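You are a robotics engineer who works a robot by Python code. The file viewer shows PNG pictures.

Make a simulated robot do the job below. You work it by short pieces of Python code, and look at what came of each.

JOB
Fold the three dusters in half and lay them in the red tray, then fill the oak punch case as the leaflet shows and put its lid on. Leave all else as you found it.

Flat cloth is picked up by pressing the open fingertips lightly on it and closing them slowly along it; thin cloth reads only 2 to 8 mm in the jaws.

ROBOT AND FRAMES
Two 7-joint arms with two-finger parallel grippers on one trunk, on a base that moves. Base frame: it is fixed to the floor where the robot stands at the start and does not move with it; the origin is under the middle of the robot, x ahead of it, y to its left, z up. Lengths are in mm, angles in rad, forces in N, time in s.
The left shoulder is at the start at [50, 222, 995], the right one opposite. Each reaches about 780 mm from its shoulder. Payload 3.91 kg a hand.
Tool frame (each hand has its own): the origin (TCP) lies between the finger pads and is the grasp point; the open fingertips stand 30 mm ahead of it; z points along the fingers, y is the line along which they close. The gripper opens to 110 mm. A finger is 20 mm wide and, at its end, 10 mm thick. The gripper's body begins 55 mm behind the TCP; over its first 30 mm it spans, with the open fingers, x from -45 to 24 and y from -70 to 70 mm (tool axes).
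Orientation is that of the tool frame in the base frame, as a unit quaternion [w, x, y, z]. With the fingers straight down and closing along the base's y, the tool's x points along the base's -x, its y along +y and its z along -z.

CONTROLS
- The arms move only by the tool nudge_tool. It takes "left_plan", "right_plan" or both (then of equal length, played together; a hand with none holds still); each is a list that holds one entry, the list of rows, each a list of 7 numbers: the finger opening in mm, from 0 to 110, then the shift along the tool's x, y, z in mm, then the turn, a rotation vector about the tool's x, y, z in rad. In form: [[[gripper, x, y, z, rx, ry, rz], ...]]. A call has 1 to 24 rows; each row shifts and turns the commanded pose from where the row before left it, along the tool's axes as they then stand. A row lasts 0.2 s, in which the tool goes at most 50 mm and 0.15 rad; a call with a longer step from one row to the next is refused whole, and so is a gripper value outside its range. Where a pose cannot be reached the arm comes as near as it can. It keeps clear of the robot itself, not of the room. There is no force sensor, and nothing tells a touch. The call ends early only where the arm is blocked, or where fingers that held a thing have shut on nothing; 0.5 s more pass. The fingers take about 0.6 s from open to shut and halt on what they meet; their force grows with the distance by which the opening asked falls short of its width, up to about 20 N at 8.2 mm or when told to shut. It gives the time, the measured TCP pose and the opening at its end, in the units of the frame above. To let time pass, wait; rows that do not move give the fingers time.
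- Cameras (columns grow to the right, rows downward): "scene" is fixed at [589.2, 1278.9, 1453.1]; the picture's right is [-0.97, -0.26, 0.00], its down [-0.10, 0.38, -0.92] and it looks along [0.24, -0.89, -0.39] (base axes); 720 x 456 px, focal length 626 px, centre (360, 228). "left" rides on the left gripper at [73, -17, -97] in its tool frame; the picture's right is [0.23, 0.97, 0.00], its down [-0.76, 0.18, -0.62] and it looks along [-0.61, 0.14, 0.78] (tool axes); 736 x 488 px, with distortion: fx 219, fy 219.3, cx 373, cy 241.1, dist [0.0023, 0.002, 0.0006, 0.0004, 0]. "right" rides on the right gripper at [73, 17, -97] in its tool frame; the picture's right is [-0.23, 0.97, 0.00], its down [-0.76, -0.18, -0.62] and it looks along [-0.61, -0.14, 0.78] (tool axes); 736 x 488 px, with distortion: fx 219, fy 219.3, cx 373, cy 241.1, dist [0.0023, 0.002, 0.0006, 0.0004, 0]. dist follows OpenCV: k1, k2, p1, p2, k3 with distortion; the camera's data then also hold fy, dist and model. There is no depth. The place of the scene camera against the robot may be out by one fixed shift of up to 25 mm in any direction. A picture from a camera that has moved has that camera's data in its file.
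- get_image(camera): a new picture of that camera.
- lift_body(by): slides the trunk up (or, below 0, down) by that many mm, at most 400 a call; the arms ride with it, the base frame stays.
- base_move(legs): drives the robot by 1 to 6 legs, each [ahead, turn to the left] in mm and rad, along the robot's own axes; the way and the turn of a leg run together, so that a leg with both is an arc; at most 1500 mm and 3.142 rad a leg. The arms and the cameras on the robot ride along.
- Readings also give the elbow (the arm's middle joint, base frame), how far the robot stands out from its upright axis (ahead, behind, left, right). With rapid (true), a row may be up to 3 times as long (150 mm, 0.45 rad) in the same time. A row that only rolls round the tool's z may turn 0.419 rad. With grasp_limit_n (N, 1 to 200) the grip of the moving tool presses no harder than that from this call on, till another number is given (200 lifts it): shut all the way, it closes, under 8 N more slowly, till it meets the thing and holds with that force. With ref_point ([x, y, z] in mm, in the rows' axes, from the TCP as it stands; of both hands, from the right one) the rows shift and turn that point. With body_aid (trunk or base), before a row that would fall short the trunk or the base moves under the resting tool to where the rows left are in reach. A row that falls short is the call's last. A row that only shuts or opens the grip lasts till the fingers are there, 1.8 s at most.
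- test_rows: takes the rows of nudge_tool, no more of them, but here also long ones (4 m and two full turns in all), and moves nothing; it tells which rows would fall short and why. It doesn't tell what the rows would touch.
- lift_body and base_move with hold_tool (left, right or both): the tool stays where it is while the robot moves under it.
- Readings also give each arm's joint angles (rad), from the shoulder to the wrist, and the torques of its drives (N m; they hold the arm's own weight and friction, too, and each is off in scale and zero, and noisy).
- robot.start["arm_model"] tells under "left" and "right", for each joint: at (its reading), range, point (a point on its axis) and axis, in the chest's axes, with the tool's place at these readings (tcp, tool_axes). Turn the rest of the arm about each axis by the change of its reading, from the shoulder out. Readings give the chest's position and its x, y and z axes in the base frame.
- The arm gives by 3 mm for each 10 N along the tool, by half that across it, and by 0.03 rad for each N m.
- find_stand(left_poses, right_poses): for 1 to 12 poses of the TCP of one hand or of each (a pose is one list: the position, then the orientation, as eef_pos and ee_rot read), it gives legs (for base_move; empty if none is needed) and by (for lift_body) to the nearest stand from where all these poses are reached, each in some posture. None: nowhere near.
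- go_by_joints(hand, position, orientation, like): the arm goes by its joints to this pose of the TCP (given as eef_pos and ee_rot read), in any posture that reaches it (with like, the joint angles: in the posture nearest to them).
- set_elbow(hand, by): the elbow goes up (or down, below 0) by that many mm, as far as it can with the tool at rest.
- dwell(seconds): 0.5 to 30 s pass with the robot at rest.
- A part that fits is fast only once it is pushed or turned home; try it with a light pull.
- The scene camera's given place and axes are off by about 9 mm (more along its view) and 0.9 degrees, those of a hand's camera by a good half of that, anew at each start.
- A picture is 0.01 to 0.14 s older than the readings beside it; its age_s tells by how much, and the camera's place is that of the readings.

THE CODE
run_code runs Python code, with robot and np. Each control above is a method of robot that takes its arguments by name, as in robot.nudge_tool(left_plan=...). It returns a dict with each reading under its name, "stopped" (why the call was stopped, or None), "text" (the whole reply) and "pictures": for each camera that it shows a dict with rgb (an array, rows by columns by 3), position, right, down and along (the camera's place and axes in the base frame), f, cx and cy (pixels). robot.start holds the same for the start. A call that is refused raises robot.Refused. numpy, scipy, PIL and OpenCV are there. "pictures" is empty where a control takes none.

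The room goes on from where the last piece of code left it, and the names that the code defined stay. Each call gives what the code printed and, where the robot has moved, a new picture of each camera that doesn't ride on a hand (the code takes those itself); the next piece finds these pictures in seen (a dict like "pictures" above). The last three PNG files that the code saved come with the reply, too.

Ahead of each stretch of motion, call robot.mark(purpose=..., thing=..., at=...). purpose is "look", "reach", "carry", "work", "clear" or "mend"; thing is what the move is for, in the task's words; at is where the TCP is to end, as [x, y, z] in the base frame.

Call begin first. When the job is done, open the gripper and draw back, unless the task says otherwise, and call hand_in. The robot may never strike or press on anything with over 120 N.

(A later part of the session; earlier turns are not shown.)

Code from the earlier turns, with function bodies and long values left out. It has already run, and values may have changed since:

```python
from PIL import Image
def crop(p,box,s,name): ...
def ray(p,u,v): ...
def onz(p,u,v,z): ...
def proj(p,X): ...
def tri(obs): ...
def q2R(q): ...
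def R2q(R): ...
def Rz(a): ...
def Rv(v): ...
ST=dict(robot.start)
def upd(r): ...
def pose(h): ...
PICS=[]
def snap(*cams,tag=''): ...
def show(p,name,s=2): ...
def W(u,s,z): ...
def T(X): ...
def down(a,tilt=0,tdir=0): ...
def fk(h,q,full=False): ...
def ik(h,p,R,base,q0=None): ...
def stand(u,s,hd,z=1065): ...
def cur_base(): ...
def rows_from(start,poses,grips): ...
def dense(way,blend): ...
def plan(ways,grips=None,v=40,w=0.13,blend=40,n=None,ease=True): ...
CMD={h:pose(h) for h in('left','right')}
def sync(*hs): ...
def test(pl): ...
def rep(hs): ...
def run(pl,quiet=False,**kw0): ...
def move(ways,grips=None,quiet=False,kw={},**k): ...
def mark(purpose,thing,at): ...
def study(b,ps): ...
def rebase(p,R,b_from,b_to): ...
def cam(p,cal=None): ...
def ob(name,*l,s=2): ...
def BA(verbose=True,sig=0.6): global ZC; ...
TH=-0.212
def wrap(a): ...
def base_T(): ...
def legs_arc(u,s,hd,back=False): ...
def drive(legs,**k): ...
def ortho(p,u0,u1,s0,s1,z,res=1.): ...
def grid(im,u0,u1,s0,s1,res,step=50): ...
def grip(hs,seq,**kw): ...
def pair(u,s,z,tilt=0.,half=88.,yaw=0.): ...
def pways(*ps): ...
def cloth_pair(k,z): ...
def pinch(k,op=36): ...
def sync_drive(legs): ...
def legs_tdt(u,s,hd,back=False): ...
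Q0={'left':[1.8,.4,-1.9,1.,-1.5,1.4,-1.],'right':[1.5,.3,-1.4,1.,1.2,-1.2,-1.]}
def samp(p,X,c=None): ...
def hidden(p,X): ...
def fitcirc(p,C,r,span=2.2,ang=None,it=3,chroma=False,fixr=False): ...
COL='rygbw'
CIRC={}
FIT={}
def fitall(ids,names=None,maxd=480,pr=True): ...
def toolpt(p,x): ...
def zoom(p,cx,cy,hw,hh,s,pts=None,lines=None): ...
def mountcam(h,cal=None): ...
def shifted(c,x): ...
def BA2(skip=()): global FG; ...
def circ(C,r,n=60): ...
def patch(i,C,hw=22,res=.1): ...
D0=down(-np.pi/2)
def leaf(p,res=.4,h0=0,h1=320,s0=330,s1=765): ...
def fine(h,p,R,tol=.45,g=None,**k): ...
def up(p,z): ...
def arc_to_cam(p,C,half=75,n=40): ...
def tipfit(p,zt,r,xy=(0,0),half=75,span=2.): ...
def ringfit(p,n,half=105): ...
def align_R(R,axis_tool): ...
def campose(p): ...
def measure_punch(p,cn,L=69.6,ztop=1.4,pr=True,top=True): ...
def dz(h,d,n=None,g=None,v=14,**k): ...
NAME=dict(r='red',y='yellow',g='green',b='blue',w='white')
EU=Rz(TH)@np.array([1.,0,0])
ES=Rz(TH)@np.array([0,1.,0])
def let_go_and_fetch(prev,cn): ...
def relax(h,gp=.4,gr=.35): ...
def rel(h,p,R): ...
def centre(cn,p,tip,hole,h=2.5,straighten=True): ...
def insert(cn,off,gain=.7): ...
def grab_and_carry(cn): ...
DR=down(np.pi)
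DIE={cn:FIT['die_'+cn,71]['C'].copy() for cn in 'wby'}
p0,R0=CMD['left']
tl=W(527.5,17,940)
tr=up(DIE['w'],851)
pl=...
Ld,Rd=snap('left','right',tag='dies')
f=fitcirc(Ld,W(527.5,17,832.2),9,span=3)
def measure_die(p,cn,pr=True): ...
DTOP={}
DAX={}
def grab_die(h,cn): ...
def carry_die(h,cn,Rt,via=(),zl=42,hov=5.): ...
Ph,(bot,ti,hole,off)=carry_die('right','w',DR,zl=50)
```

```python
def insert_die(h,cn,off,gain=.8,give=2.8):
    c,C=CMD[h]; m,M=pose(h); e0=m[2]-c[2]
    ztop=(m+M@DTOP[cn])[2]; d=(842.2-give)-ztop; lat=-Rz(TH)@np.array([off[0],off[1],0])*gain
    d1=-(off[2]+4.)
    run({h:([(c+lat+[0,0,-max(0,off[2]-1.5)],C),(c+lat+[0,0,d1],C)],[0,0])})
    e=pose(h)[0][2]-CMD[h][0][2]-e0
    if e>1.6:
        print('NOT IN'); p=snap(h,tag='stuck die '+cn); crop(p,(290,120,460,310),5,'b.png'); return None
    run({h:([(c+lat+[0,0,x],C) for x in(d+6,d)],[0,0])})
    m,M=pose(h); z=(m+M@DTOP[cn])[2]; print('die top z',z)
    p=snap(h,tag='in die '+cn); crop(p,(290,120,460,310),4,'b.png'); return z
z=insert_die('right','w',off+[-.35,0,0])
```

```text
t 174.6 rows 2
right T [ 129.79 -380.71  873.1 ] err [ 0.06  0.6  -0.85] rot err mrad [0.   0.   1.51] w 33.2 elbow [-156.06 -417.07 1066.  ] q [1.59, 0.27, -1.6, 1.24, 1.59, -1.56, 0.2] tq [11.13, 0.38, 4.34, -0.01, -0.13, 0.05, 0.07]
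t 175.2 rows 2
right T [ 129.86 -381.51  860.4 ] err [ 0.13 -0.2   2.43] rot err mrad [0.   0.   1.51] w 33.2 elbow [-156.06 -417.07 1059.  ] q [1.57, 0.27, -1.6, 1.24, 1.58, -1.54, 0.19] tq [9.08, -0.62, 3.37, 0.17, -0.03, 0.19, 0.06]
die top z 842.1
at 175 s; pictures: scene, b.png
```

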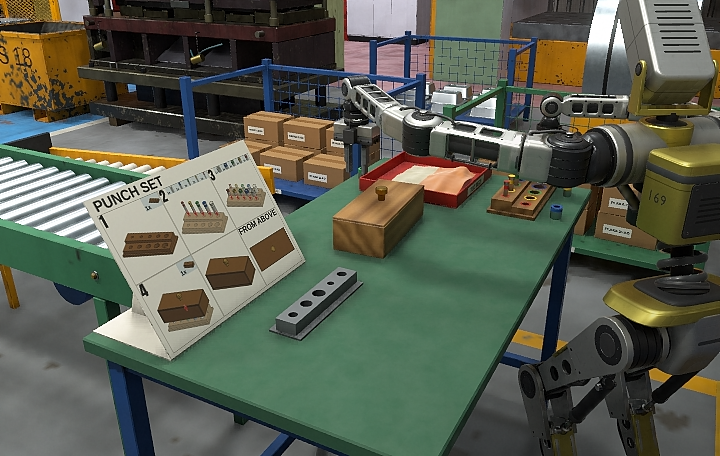

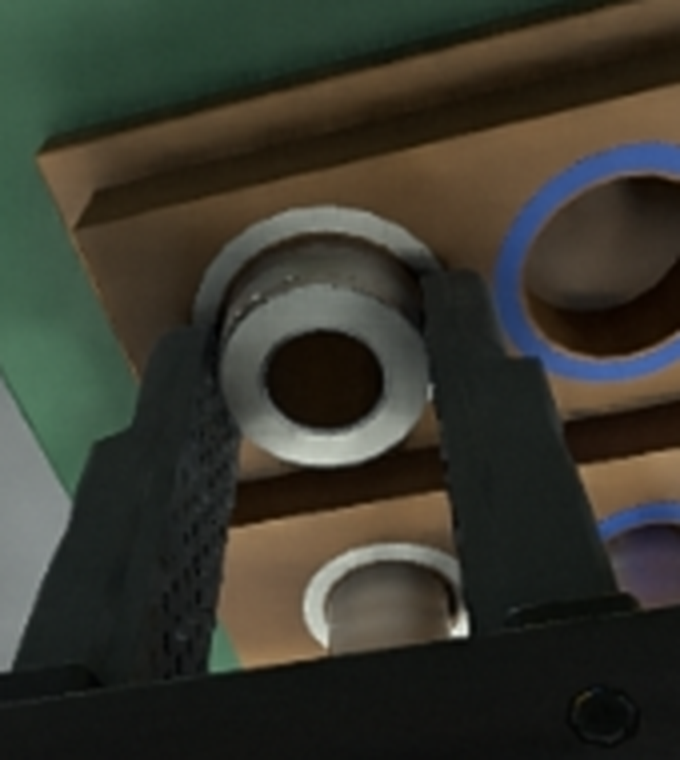

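```python
def next_die_right(prev,cn):
    h='right'; p0,R0=CMD[h]; opp=18+4*COL.index(prev)+7; op=18+4*COL.index(cn)+16
    tg=up(DIE[cn]-.7*ES-.3*EU,851.3)
    mark('clear',NAME[prev]+' die',up(p0,895))
    pl=plan({h:[(up(p0,897),DR),(up(tg,892),DR),(tg,DR)]},{h:[opp,op,op]},v=40,blend=22)
    pl[h]=([(p0+[0,0,2.5],R0)]*2+pl[h][0],[opp]*2+pl[h][1])
    t=robot.test_rows(right_plan=[rows_from(CMD[h],*pl[h])])['text']; assert 'every' in t,t
    mark('reach',NAME[cn]+' die',tg); run(pl)
    p=snap(h,tag='at die '+cn); f=fitcirc(p,up(DIE[cn],832.2),9+2*COL.index(cn),fixr=True); o=(f['C']-p['tp'])@p['tR']; print('die in tool',o,f['res']); DIE[cn]=f['C']
    return o
o=next_die_right('w','b')
if abs(o[0])<2.5 and abs(o[1]-.7)<2:
    grab_die('right','b'); Ph,(bot,ti,hole,off)=carry_die('right','b',DR,zl=55)
```

```text
t 177.9 rows 11
right T [  48.22 -187.55  850.9 ] err [ 0.15 -0.16 -0.4 ] rot err mrad [ 4.19  1.57 -0.48] w 46.5 elbow [-140.15 -405.46 1058.  ] q [1.58, 0.2, -1.63, 1.9, 1.56, -1.51, 0.93] tq [8.03, -0.66, 4.18, -0.04, -0.02, 0.07, 0.0]
die in tool [-0.02  0.81 18.7 ] 0.24140177364592752
t 178.4 None
right T [  48.29 -187.43  850.9 ] err [ 0.23 -0.04 -0.4 ] rot err mrad [ 4.19  1.57 -0.48] w 28.7 elbow [-140.15 -405.46 1058.  ] q [1.58, 0.2, -1.63, 1.9, 1.56, -1.51, 0.92] tq [8.26, -0.5, 4.2, 0.12, 0.01, -0.02, 0.04]
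die top in tool [ 0.2   0.77 18.7 ] 8.13959302194046 0.03760721794425326 [-0.07  0.67 18.7 ] 0.15250651304898621
t 180.3 rows 7
right T [ 128.59 -332.38  883.1 ] err [-0.22 -0.21  0.46] rot err mrad [-1.99  0.21  1.51] w 28.7 elbow [-149.08 -411.48 1072.  ] q [1.61, 0.24, -1.59, 1.36, 1.61, -1.57, 0.34] tq [10.38, 0.02, 4.23, -0.3, -0.11, 0.05, 0.06]
b bottom [-0.81  0.63 50.7 ] res 0.10 n 38 top [ 0.26  0.34 18.7 ] res 0.59 bore [ 0.03  0.9  18.7 ] r 8.2 res 0.05 ring [ 129.34 -330.73  826.94] res 0.04 bottom-hole [-0.05 -0.92  5.46]
at 180 s; pictures: scene, a.png
```

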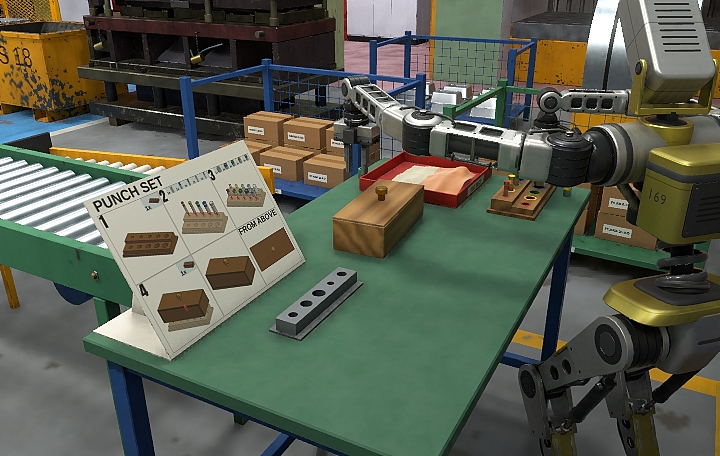

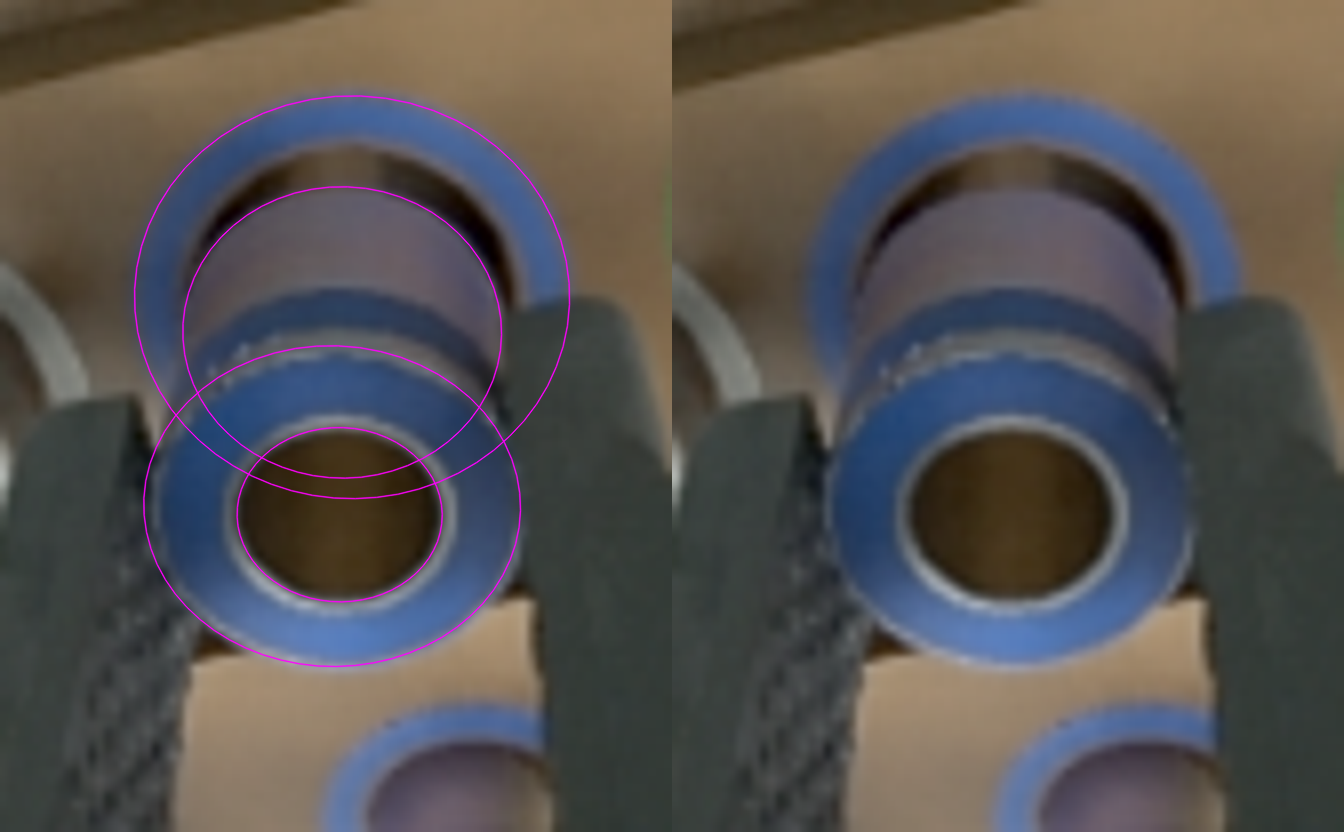

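```python
z=insert_die('right','b',off+[-.4,.1,0],gain=.7)
if z is not None and abs(z-842.2)<1:
    o=next_die_right('b','y')
    if abs(o[0])<2.5 and abs(o[1]-.7)<2:
        grab_die('right','y'); Ph,(bot,ti,hole,off)=carry_die('right','y',DR,zl=62)
```

```text
t 181.0 rows 2
right T [ 128.97 -331.78  873.1 ] err [-0.15 -0.19 -0.09] rot err mrad [ 0.21  1.99 -0.47] w 28.7 elbow [-148.11 -411.27 1067.  ] q [1.59, 0.24, -1.59, 1.36, 1.6, -1.56, 0.35] tq [10.76, -0.4, 4.39, 0.17, -0.07, 0.08, 0.1]
t 181.8 rows 2
right T [ 129.05 -331.67  860.7 ] err [-0.08 -0.07  3.06] rot err mrad [-2.2  -1.78  1.51] w 28.7 elbow [-148.11 -411.27 1060.  ] q [1.57, 0.24, -1.6, 1.36, 1.58, -1.54, 0.35] tq [8.24, -0.86, 3.22, -0.4, -0.16, 0.34, 0.05]
die top z 841.998036886661
t 183.6 rows 7
right T [  54.3  -365.04  851.3 ] err [-0.47 -0.17  0.  ] rot err mrad [ 1.99 -0.21  1.51] w 36.8 elbow [-221.69 -449.61 1057.  ] q [1.54, 0.52, -1.61, 1.66, 1.54, -1.52, 0.36] tq [9.33, 0.38, 4.26, 0.56, -0.08, -0.01, 0.08]
die in tool [-0.66  0.88 19.1 ] 0.1043335902059086
t 184.1 None
right T [  54.08 -364.99  851.2 ] err [-0.69 -0.11 -0.1 ] rot err mrad [ 1.99 -0.21  1.51] w 21.0 elbow [-221.69 -449.61 1057.  ] q [1.54, 0.52, -1.61, 1.66, 1.54, -1.52, 0.36] tq [9.58, -0.38, 4.38, 0.27, -0.02, -0.07, 0.05]
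die top in tool [-1.03  0.85 19.  ] 5.707798077107678 0.02535061998880561 [-1.04  0.91 19.  ] 0.07815595654128238
t 186.5 rows 7
right T [ 126.24 -233.05  883.2 ] err [-0.45 -0.75 -0.22] rot err mrad [-0.    0.    1.51] w 21.0 elbow [-118.65 -386.51 1073.  ] q [1.61, 0.11, -1.58, 1.51, 1.61, -1.57, 0.63] tq [9.23, 0.22, 4.3, 0.06, -0.04, 0.07, 0.0]
y bottom [-1.88  0.71 51.  ] res 0.06 n 35 top [-1.2   1.05 19.  ] res 0.14 bore [-1.05  0.93 19.  ] r 5.8 res 0.03 ring [ 128.17 -230.69  827.42] res 0.06 bottom-hole [-0.06 -1.55  4.78]
at 187 s; pictures: scene, b.png, a.png
```

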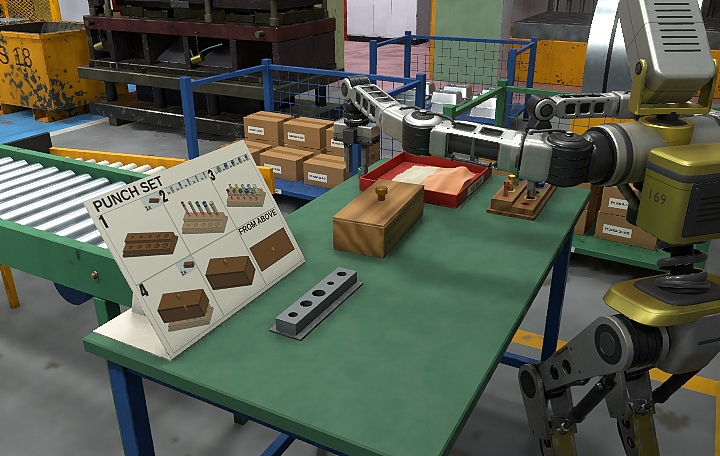

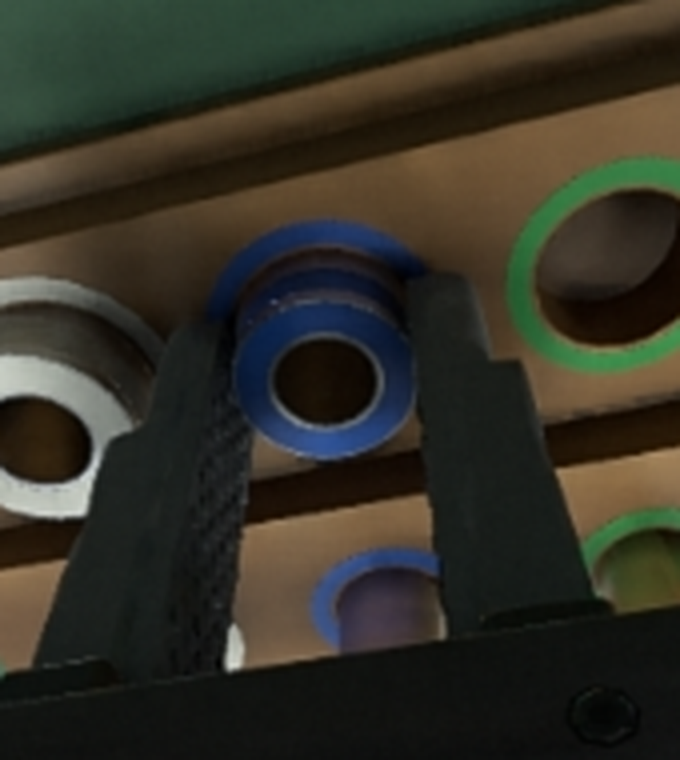

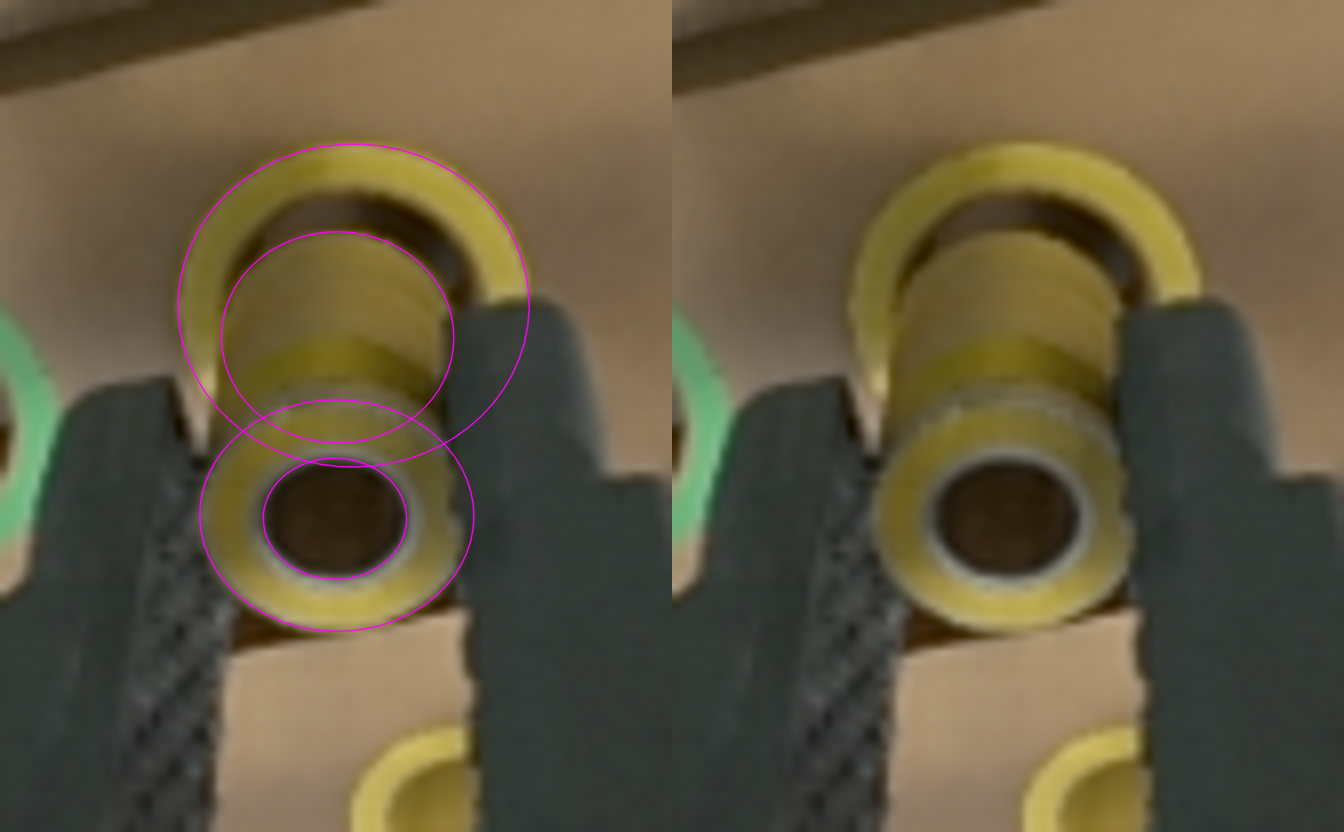

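```python
z=insert_die('right','y',off+[-.4,.1,0],gain=.8)
if z is not None and abs(z-842.2)<1:
    p0,R0=CMD['right']; relax('left',.5,.25); tl=up(DIE['r']-.45*EU,851.3); lp=CMD['left']
    mark('clear','yellow die',W(-90,-370,965))
    pl=plan({'right':[(up(p0,905),DR),(W(20,-300,945),DR),(W(-90,-370,965),DR)],'left':[(up(tl,925),D0),(up(tl,875),D0),(tl,D0)]},{'right':[29,60,60],'left':32},v=40,blend=25)
    pl['right']=([(p0+[0,0,2.5],R0)]*2+pl['right'][0],[29]*2+pl['right'][1]); pl['left']=([lp]*2+pl['left'][0],[34]*2+pl['left'][1])
    test(pl); mark('reach','red die',tl); run(pl)
    Ld,Rd=snap('left','right',tag='at die r')
    f=fitcirc(Ld,up(DIE['r'],832.2),9,fixr=True); o=(f['C']-Ld['tp'])@Ld['tR']; print('die in tool',o,f['res']); DIE['r']=f['C']
    show(Ld,'a.png',1.5); show(Rd,'c.png',1.5)
```

```text
t 187.2 rows 2
right T [ 126.99 -232.27  873.9 ] err [-0.06 -1.14 -0.75] rot err mrad [0.21 1.99 1.51] w 21.0 elbow [-117.89 -385.33 1068.  ] q [1.59, 0.1, -1.59, 1.51, 1.6, -1.55, 0.63] tq [9.46, 0.44, 4.56, 0.02, -0.07, 0.08, 0.06]
t 188.0 rows 2
right T [ 126.55 -231.65  861.1 ] err [-0.5  -0.51  2.48] rot err mrad [-0.21 -1.99  1.51] w 21.0 elbow [-117.89 -385.33 1066.  ] q [1.58, 0.1, -1.62, 1.51, 1.58, -1.52, 0.63] tq [7.68, 0.26, 3.01, 0.27, -0.05, 0.19, 0.09]
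die top z 842.102258646559
every row is in reach
t 190.7 rows 11
right T [ -90.88 -370.61  965.  ] err [-0.88 -0.61  0.  ] rot err mrad [ 1.99 -0.21  1.72] w 59.8 elbow [-357.8  -463.56 1095.  ] q [1.72, 0.97, -1.41, 2.13, 1.8, -1.76, 0.4] tq [7.24, -1.44, 3.82, -1.1, 0.03, -0.17, 0.08]
left T [526.53  16.77 851.3 ] err [ 0.09 -0.2   0.  ] rot err mrad [ 1.56  1.26 -3.38] w 31.1 elbow [ 286.2   175.25 1048.  ] q [1.47, 0.93, -1.46, 0.81, -1.64, 1.55, -0.92] tq [12.44, 2.55, 4.96, -0.99, 0.05, 0.14, -0.12]
die in tool [-0.3 -0.1 19.1] 0.1548479506178122
at 191 s; pictures: scene, b.png, a.png, c.png
```

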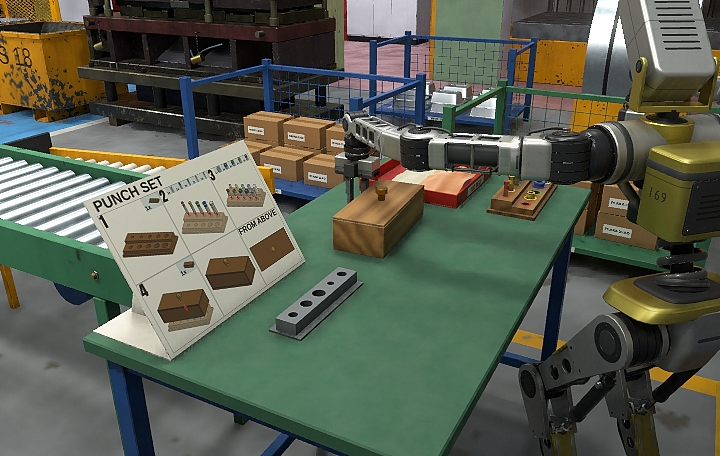

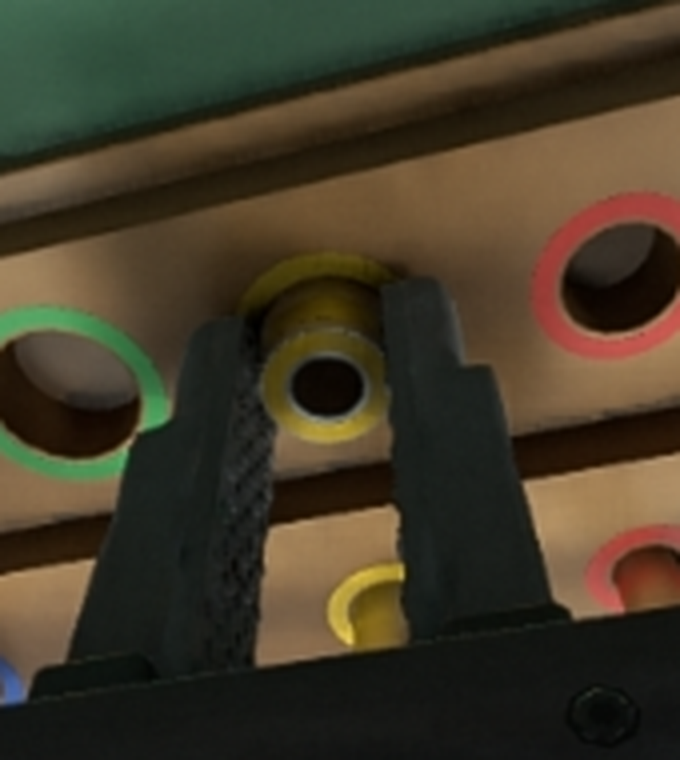

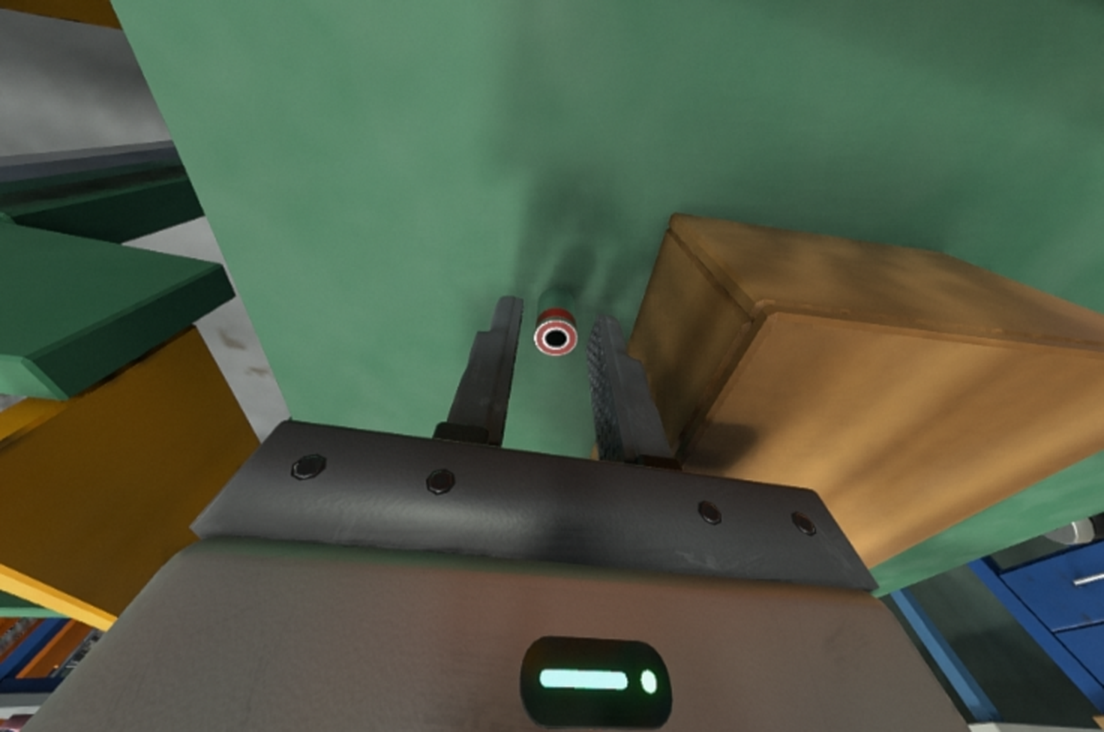

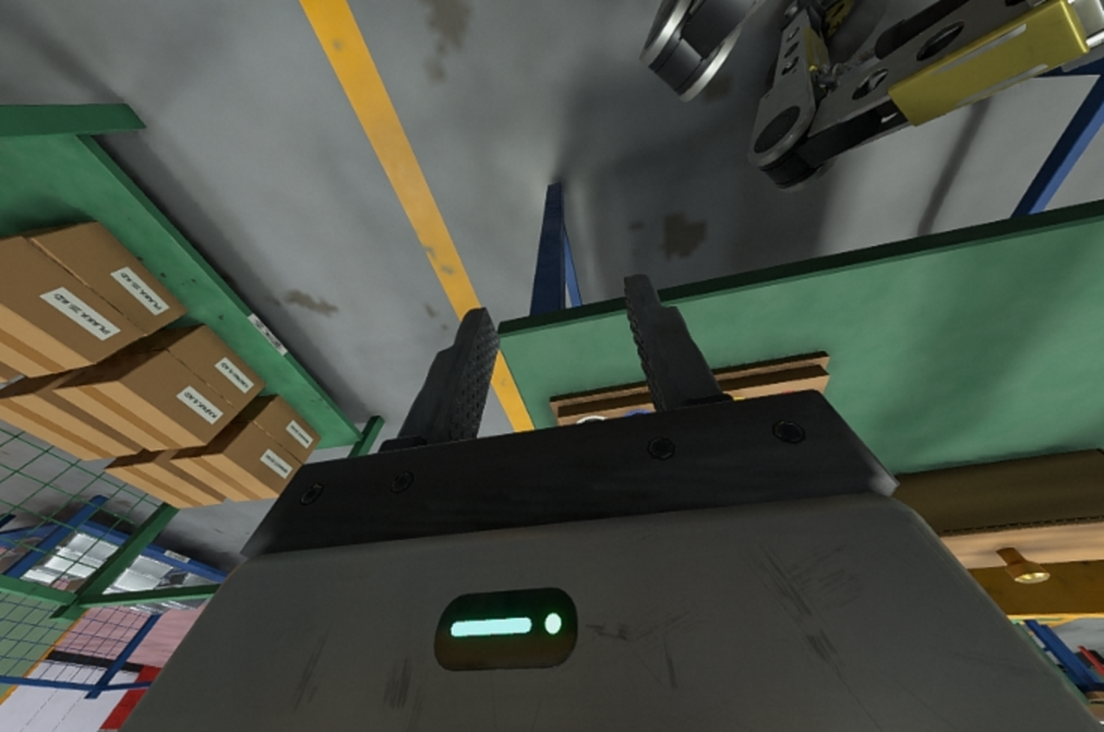

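```python
grab_die('left','r')
Ph,(bot,ti,hole,off)=carry_die('left','r',D0,via=[(W(330,-80,952),D0)],zl=103)
```

```text
t 191.3 None
left T [526.73  16.81 851.5 ] err [ 0.29 -0.16  0.2 ] rot err mrad [ 1.56  1.26 -3.38] w 17.1 elbow [ 286.2   175.25 1048.  ] q [1.47, 0.94, -1.46, 0.81, -1.64, 1.55, -0.92] tq [11.88, 1.67, 4.73, -1.19, 0.02, 0.27, -0.13]
die top in tool [-0.35 -0.03 19.3 ] 4.359005157997832 0.03339266052460399 [-0.24  0.21 19.3 ] 0.11581476116315237
t 195.1 rows 17
left T [ 127.48 -182.76  883.4 ] err [ 0.3  -0.9  -0.05] rot err mrad [ 1.56  1.25 -0.57] w 17.1 elbow [ 275.27   64.47 1056.  ] q [1.53, 0.56, -1.5, 1.96, -1.58, 1.63, 0.61] tq [11.65, 0.73, 7.02, -1.09, 0.0, 0.12, -0.08]
r bottom [-1.06 -0.21 51.3 ] res 0.05 n 38 top [-0.18 -0.04 19.3 ] res 0.16 bore [-0.31 -0.23 19.3 ] r 4.4 res 0.04 ring [ 127.36 -181.46  827.15] res 0.06 bottom-hole [ 0.18 -0.12  4.95]
at 195 s; pictures: scene, a.png
```

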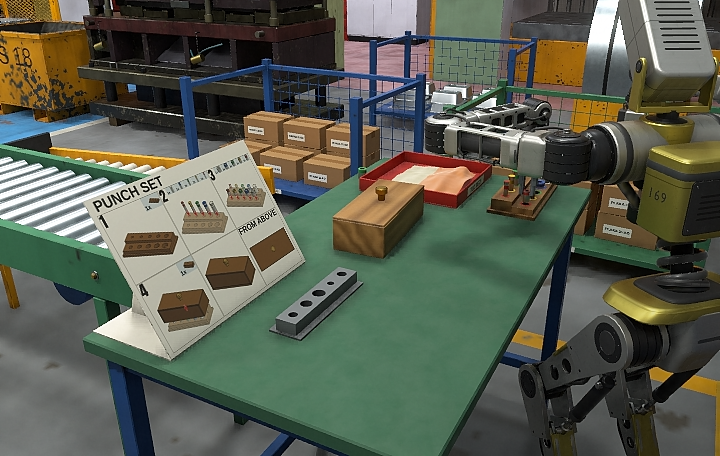

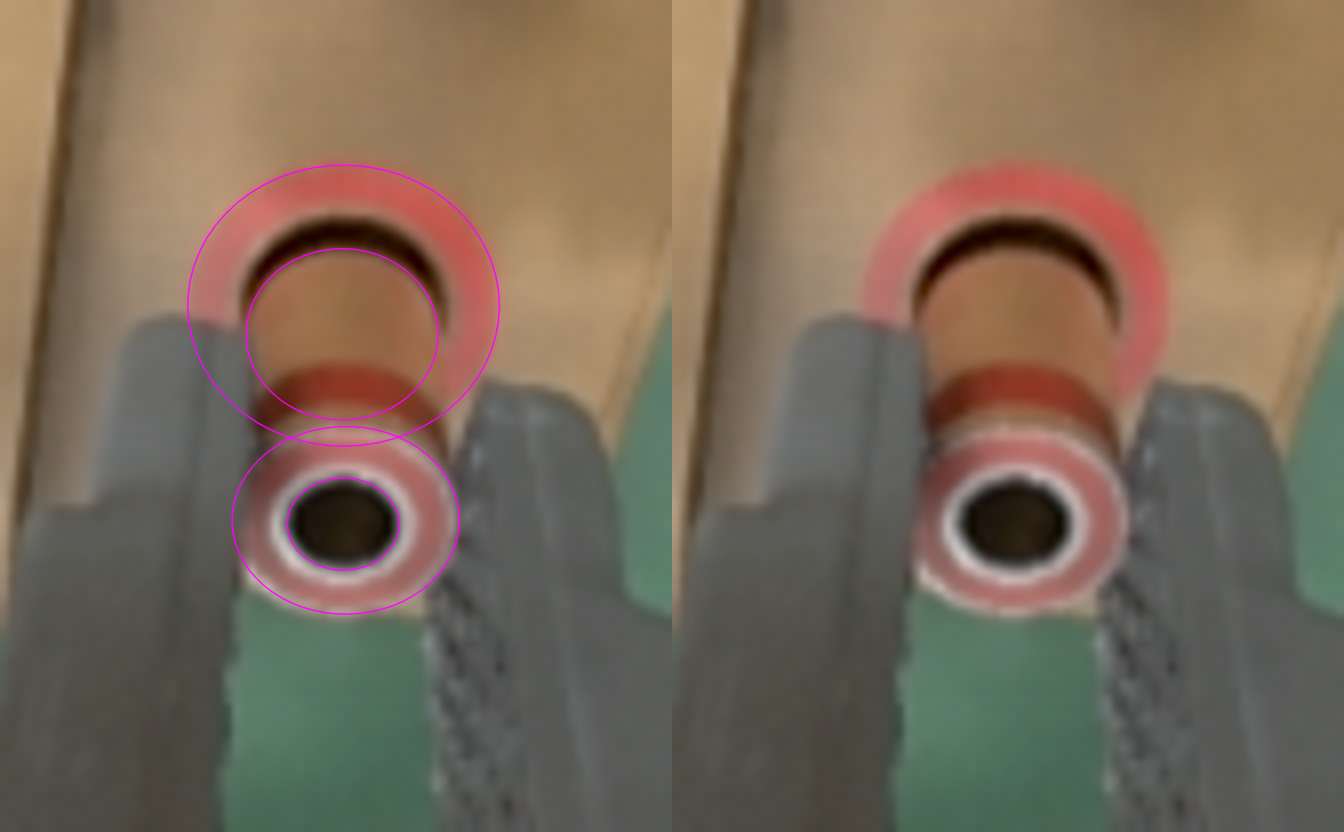

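```python
z=insert_die('left','r',off+[0,-.35,0],gain=.7)
G=tri([(cam(PICS[46]),33/1.5,88/1.5),(cam(PICS[24]),233/1.5,99/1.5),(cam(PICS[61]),555/1.5,163/1.5),(cam(PICS[27]),45/1.5,97/1.5)]); print(T(G[0]),G[1])
for i in(27,46,61):
    f=fitcirc(PICS[i],up(G[0],832.2),7,span=2); print(i,f and (T(f['C']),f['r'],f['res']))
DIE['g']=up(G[0],832.2)
def lean(tilt,dirn): return down(dirn,tilt,dirn)
Q0['left']=ST['left_joint angles']
for hd,tl in[(-1.2,.5),(-1.35,.45),(-1.35,.5),(-1.25,.55)]:
    b=stand(-202,24.4,hd,cur_base()[3]); print(hd,tl); Rg=lean(tl,-.39)
    gp=up(DIE['g'],823)
    study(b,[('left',gp-30*Rg[:,2],Rg),('left',gp-30*Rg[:,2]+[0,0,60],Rg),('left',W(128,-281,833)-30*lean(tl,0)[:,2],lean(tl,0)),('left',W(411,97,915),down(.08)),('left',W(411,97,1020),down(.08)),('left',W(280,-100,1020),down(0)),('left',W(156,-281,1020),down(0)),('left',W(156,-281,925),down(0))])
```

```text
t 195.8 rows 2
left T [ 127.5  -182.86  874.8 ] err [ 0.44 -1.33  0.31] rot err mrad [-0.    0.   -3.38] w 17.1 elbow [ 275.27   64.47 1052.  ] q [1.52, 0.56, -1.51, 1.96, -1.59, 1.62, 0.61] tq [11.28, 1.25, 7.25, -0.86, -0.07, 0.04, -0.03]
t 196.6 rows 2
left T [ 127.18 -182.31  861.4 ] err [ 0.12 -0.78  2.65] rot err mrad [-0.    0.   -3.38] w 17.1 elbow [ 275.06   65.45 1045.  ] q [1.49, 0.56, -1.53, 1.96, -1.63, 1.6, 0.6] tq [9.68, 1.59, 5.26, -1.11, -0.14, -0.13, -0.13]
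die top z 842.1
[ 640.31 -227.47  832.39] [0.4, 0.4, 0.7, 0.1]
27 (array([ 641.15, -226.91,  832.2 ]), np.float64(6.692452754949294), 0.1539753184523147)
46 (array([ 640.84, -227.12,  832.2 ]), np.float64(6.70317578126561), 0.10800464813986643)
61 (array([ 641.27, -226.88,  832.2 ]), np.float64(6.410123987238516), 0.13796599363468065)
-1.2 0.5
   left [ 627. -222.  849.] err 0.0 [ 1.44  1.01 -1.51  0.51 -1.73  1.01  0.37] [ 311.  -17. 1042.]
   left [ 627. -222.  909.] err 0.0 [ 1.58  1.03 -1.52  0.54 -1.79  1.13  0.36] [ 313.  -13. 1067.]
   left [ 114. -281.  859.] err 0.0 [ 1.45  0.62 -1.57  2.04 -1.95  1.98  2.56] [ 261. -119. 1035.]
   left [411.  97. 915.] err 0.0 [ 1.6   2.18 -1.45  1.82 -1.55  1.72  0.92] [ 205.  295. 1063.]
   left [ 411.   97. 1020.] err 0.0 [ 1.43  2.11 -1.03  1.7  -1.44  1.98  0.92] [ 221.  280. 1094.]
   left [ 280. -100. 1020.] err 0.0 [ 0.67  1.64 -0.17  2.06 -1.27  1.98  1.73] [ 302.  162. 1091.]
   left [ 156. -281. 1020.] err 0.0 [ 1.86  0.89 -1.46  1.81 -1.3   1.85  2.18] [ 297.  -44. 1125.]
   left [ 156. -281.  925.] err 0.0 [ 1.63  0.94 -1.47  1.92 -1.49  1.7   2.19] [ 306.  -37. 1077.]
-1.35 0.45
   left [ 628. -223.  850.] err 0.0 [ 1.41  1.26 -1.51  0.62 -1.68  1.05  0.36] [ 320.  -21. 1048.]
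   left [ 628. -223.  910.] err 0.0 [ 1.58  1.27 -1.5   0.64 -1.79  1.2   0.35] [ 321.  -18. 1067.]
   left [ 115. -281.  860.] err 0.0 [ 1.4   0.86 -1.51  2.18 -1.92  1.98  2.61] [ 279. -130. 1031.]
   left [411.  97. 915.] err 0.0 [ 1.61  2.41 -1.44  1.81 -1.56  1.73  0.82] [ 188.  274. 1058.]
   left [ 411.   97. 1020.] err 0.0 [ 1.47  2.34 -1.08  1.69 -1.44  1.98  0.83] [ 204.  261. 1094.]
   left [ 280. -100. 1020.] err 0.0 [ 1.41  1.9  -0.89  2.13 -1.23  1.98  1.68] [ 289.  162. 1090.]
   left [ 156. -281. 1020.] err 0.0 [ 1.86  1.11 -1.42  1.95 -1.28  1.9   2.24] [ 309.  -57. 1110.]
   left [ 156. -281.  925.] err 0.0 [ 1.63  1.18 -1.45  2.06 -1.47  1.71  2.23] [ 316.  -44. 1074.]
-1.35 0.5
   left [ 627. -222.  849.] err 0.0 [ 1.4   1.32 -1.53  0.74 -1.72  0.99  0.45] [ 322.   -4. 1049.]
   left [ 627. -222.  909.] err 0.0 [ 1.56  1.33 -1.49  0.76 -1.82  1.15  0.42] [ 323.   -1. 1065.]
   left [ 114. -281.  859.] err 0.0 [ 1.46  0.83 -1.59  2.17 -1.91  1.98  2.66] [ 274. -140. 1041.]
   left [411.  97. 915.] err 0.0 [ 1.61  2.41 -1.44  1.81 -1.56  1.73  0.82] [ 188.  274. 1058.]
   left [ 411.   97. 1020.] err 0.0 [ 1.47  2.34 -1.08  1.69 -1.44  1.98  0.83] [ 204.  261. 1094.]
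   left [ 280. -100. 1020.] err 0.0 [ 1.41  1.9  -0.89  2.13 -1.23  1.98  1.68] [ 289.  162. 1090.]
   left [ 156. -281. 1020.] err 0.0 [ 1.86  1.11 -1.42  1.95 -1.28  1.9   2.24] [ 309.  -57. 1110.]
   left [ 156. -281.  925.] err 0.0 [ 1.63  1.18 -1.45  2.06 -1.47  1.71  2.23] [ 316.  -44. 1074.]
-1.25 0.55
   left [ 626. -222.  849.] err 0.0 [ 1.41  1.18 -1.53  0.72 -1.79  0.96  0.5 ] [ 319.    7. 1043.]
   left [ 626. -222.  909.] err 0.0 [ 1.55  1.19 -1.51  0.75 -1.85  1.1   0.47] [ 321.   11. 1063.]
   left [ 112. -281.  859.] err 0.0 [ 1.51  0.66 -1.65  2.08 -1.93  1.98  2.63] [ 261. -135. 1046.]
   left [411.  97. 915.] err 0.0 [ 1.6   2.26 -1.44  1.82 -1.55  1.72  0.89] [ 200.  289. 1061.]
   left [ 411.   97. 1020.] err 0.0 [ 1.45  2.19 -1.05  1.7  -1.43  1.98  0.89] [ 215.  274. 1094.]
   left [ 280. -100. 1020.] err 0.0 [ 1.18  1.72 -0.68  2.09 -1.25  1.98  1.71] [ 299.  162. 1090.]
   left [ 156. -281. 1020.] err 0.0 [ 1.87  0.96 -1.45  1.86 -1.3   1.87  2.2 ] [ 302.  -48. 1121.]
   left [ 156. -281.  925.] err 0.0 [ 1.63  1.02 -1.47  1.97 -1.48  1.7   2.21] [ 310.  -40. 1076.]
at 197 s; pictures: scene, b.png
```

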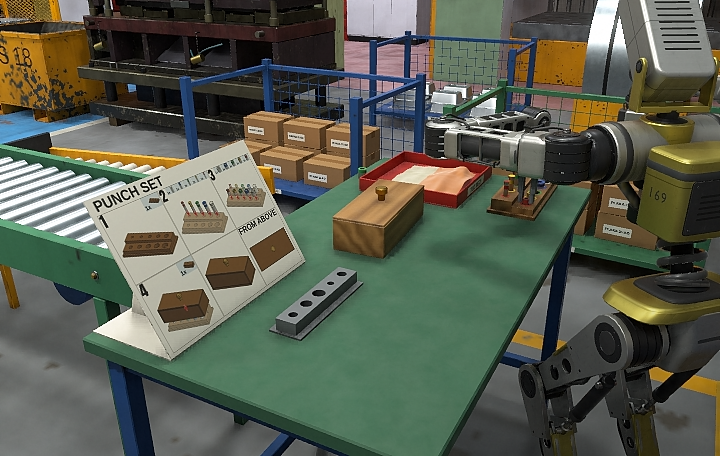

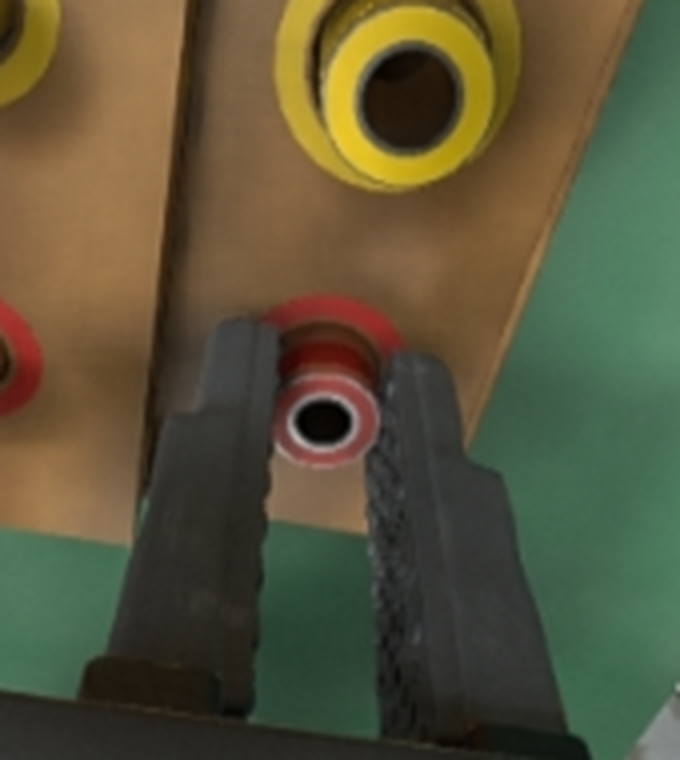

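```python
DIE['g']=W(641,-227,832.2); Rg=lean(.47,-.39)
p0,R0=CMD['left']
mark('clear','red die',up(p0,925))
pl=plan({'left':[(up(p0,935),D0),(W(300,-180,960),down(-1.0,.15,-.39)),(W(470,-190,950),Rg)]},{'left':[25,46,46]},v=42,w=.14,blend=35)
pl['left']=([(p0+[0,0,2.5],R0)]*2+pl['left'][0],[25]*2+pl['left'][1])
t=robot.test_rows(left_plan=[rows_from(CMD['left'],*pl['left'])])['text']; print(t); assert 'every' in t
mark('reach','green die',up(DIE['g'],822.7)-30*Rg[:,2]); run(pl)
Lx=snap('left',tag='over tray 2'); show(Lx,'a.png',2)
drive([[0.,float(wrap(-1.3-base_T()[2]))]],hold_tool='left')
```

```text
every row is in reach
t 200.0 rows 15
left T [ 470.92 -189.65  949.3 ] err [ 0.92  0.35 -0.7 ] rot err mrad [5.03 3.38 1.3 ] w 45.8 elbow [ 284.45  107.36 1080.  ] q [1.62, 0.71, -1.48, 1.19, -1.94, 1.41, 0.87] tq [14.05, 1.2, 6.43, -1.2, -0.29, -0.18, -0.05]
t 205.0 stopped None base [-202.27   24.29   -1.31] [430.0, 290.0, 640.0, 520.0]
left T [ 469.31 -194.5   950.  ] err [0. 0. 0.] rot err mrad [0. 0. 0.] w 45.8 elbow [ 313.01  112.49 1067.9 ] q [1.56, 1.64, -1.39, 1.7, -1.93, 1.47, 0.96] tq [4.72, 0.73, 7.52, -1.88, -0.3, -0.14, -0.08]
right T [-305.42 -372.81  965.1 ] err [0. 0. 0.] rot err mrad [0. 0. 0.] w 59.8 elbow [-583.5  -317.89 1098.  ] q [1.74, 0.97, -1.43, 2.12, 1.8, -1.75, 0.4] tq [6.71, -1.22, 4.08, -0.67, 0.0, -0.08, 0.03]
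at 205 s; pictures: scene, a.png
```

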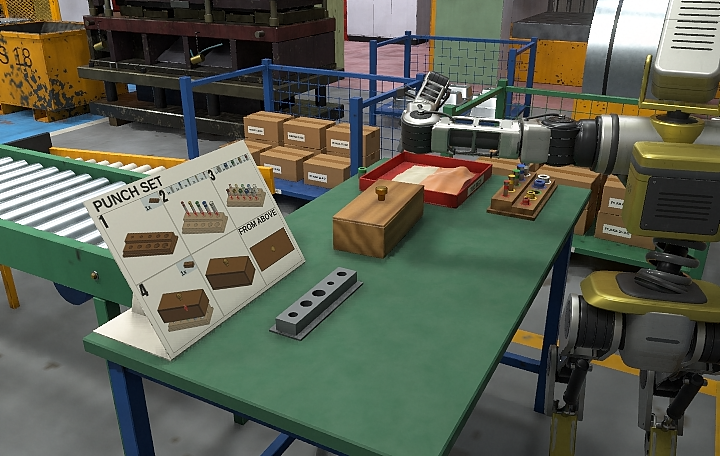

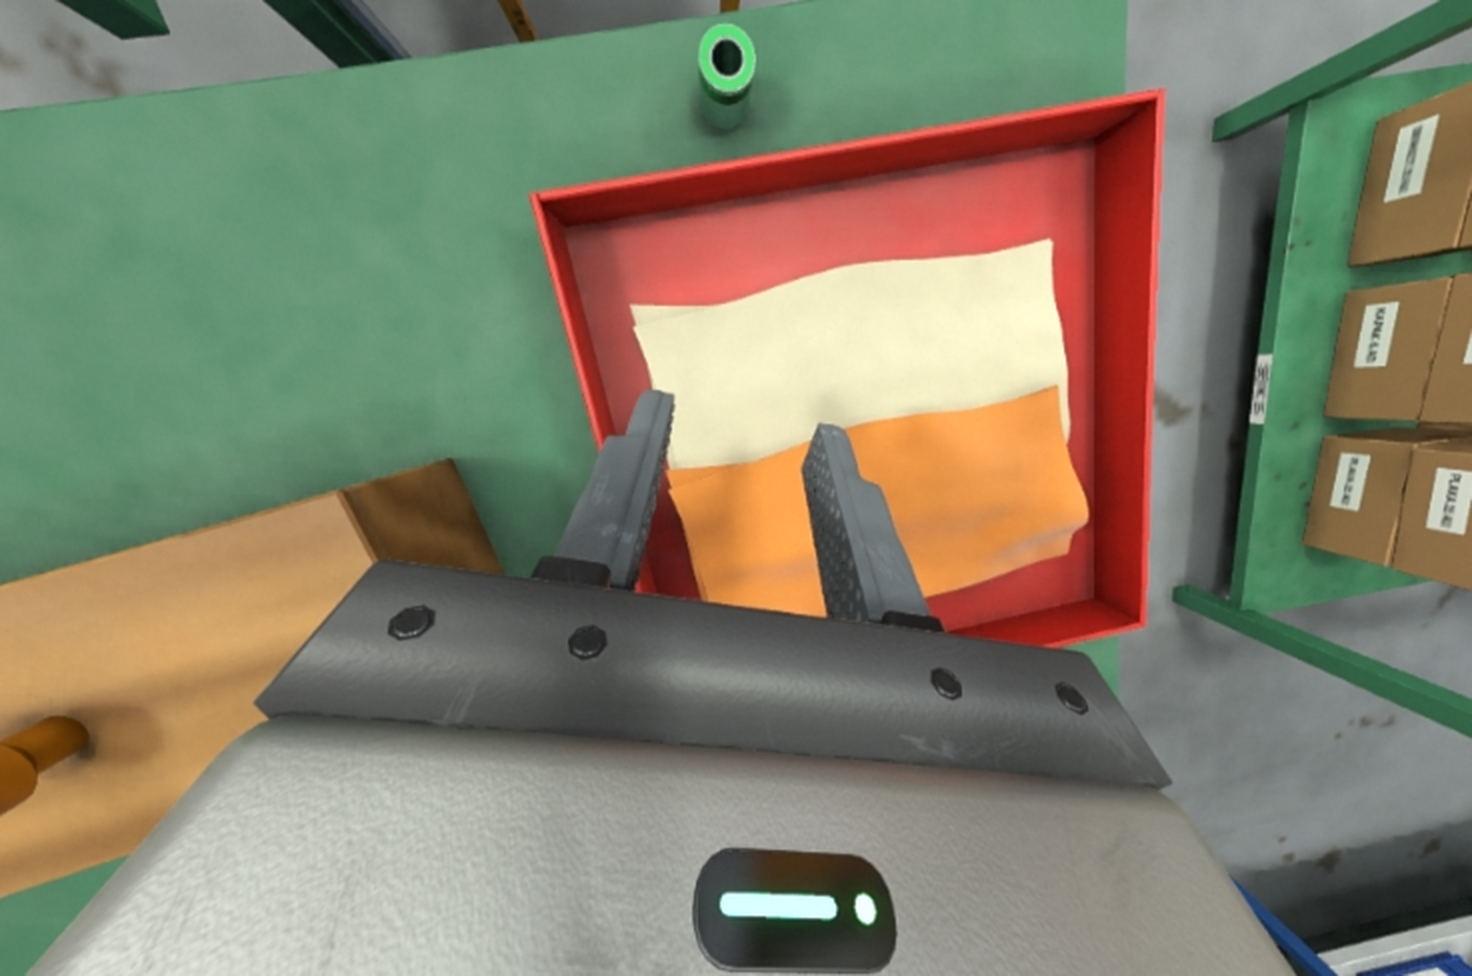

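```python
Lx=snap('left',tag='turned'); f=fitcirc(Lx,DIE['g'],6.7,span=2); print(T(f['C']),f['r'],f['res']); DIE['g']=f['C']
tg=up(DIE['g'],822.7)-30*Rg[:,2]+.2*Rg[:,1]
pl=plan({'left':[(tg+[0,0,55]-12*Rg[:,2],Rg),(tg,Rg)]},{'left':44},v=36,blend=25)
t=robot.test_rows(left_plan=[rows_from(CMD['left'],*pl['left'])])['text']; print(t); assert 'every' in t
mark('reach','green die',tg); run(pl)
Ld=snap('left',tag='at die g'); f=fitcirc(Ld,DIE['g'],6.7,span=2); o=(f['C']-Ld['tp'])@Ld['tR']; print('die in tool',o,f['r'],f['res'],T(f['C'])); DIE['g']=f['C']
show(Ld,'a.png',2)
```

```text
[ 641.11 -226.92  832.2 ] 6.819569448291369 0.03803882898886268
every row is in reach
t 207.1 rows 8
left T [ 628.44 -221.93  849.8 ] err [-0.03  0.01  0.35] rot err mrad [ 3.3  -2.2   1.72] w 43.0 elbow [ 318.44  -17.28 1040.  ] q [1.35, 1.19, -1.37, 0.6, -1.78, 1.06, 0.37] tq [9.04, 4.3, 3.85, -1.45, -0.09, -0.26, -0.12]
die in tool [ 4.15 -0.3  21.85] 6.8518578722095915 0.04286431988940187 [ 641.16 -226.73  832.2 ]
at 207 s; pictures: scene, a.png
```

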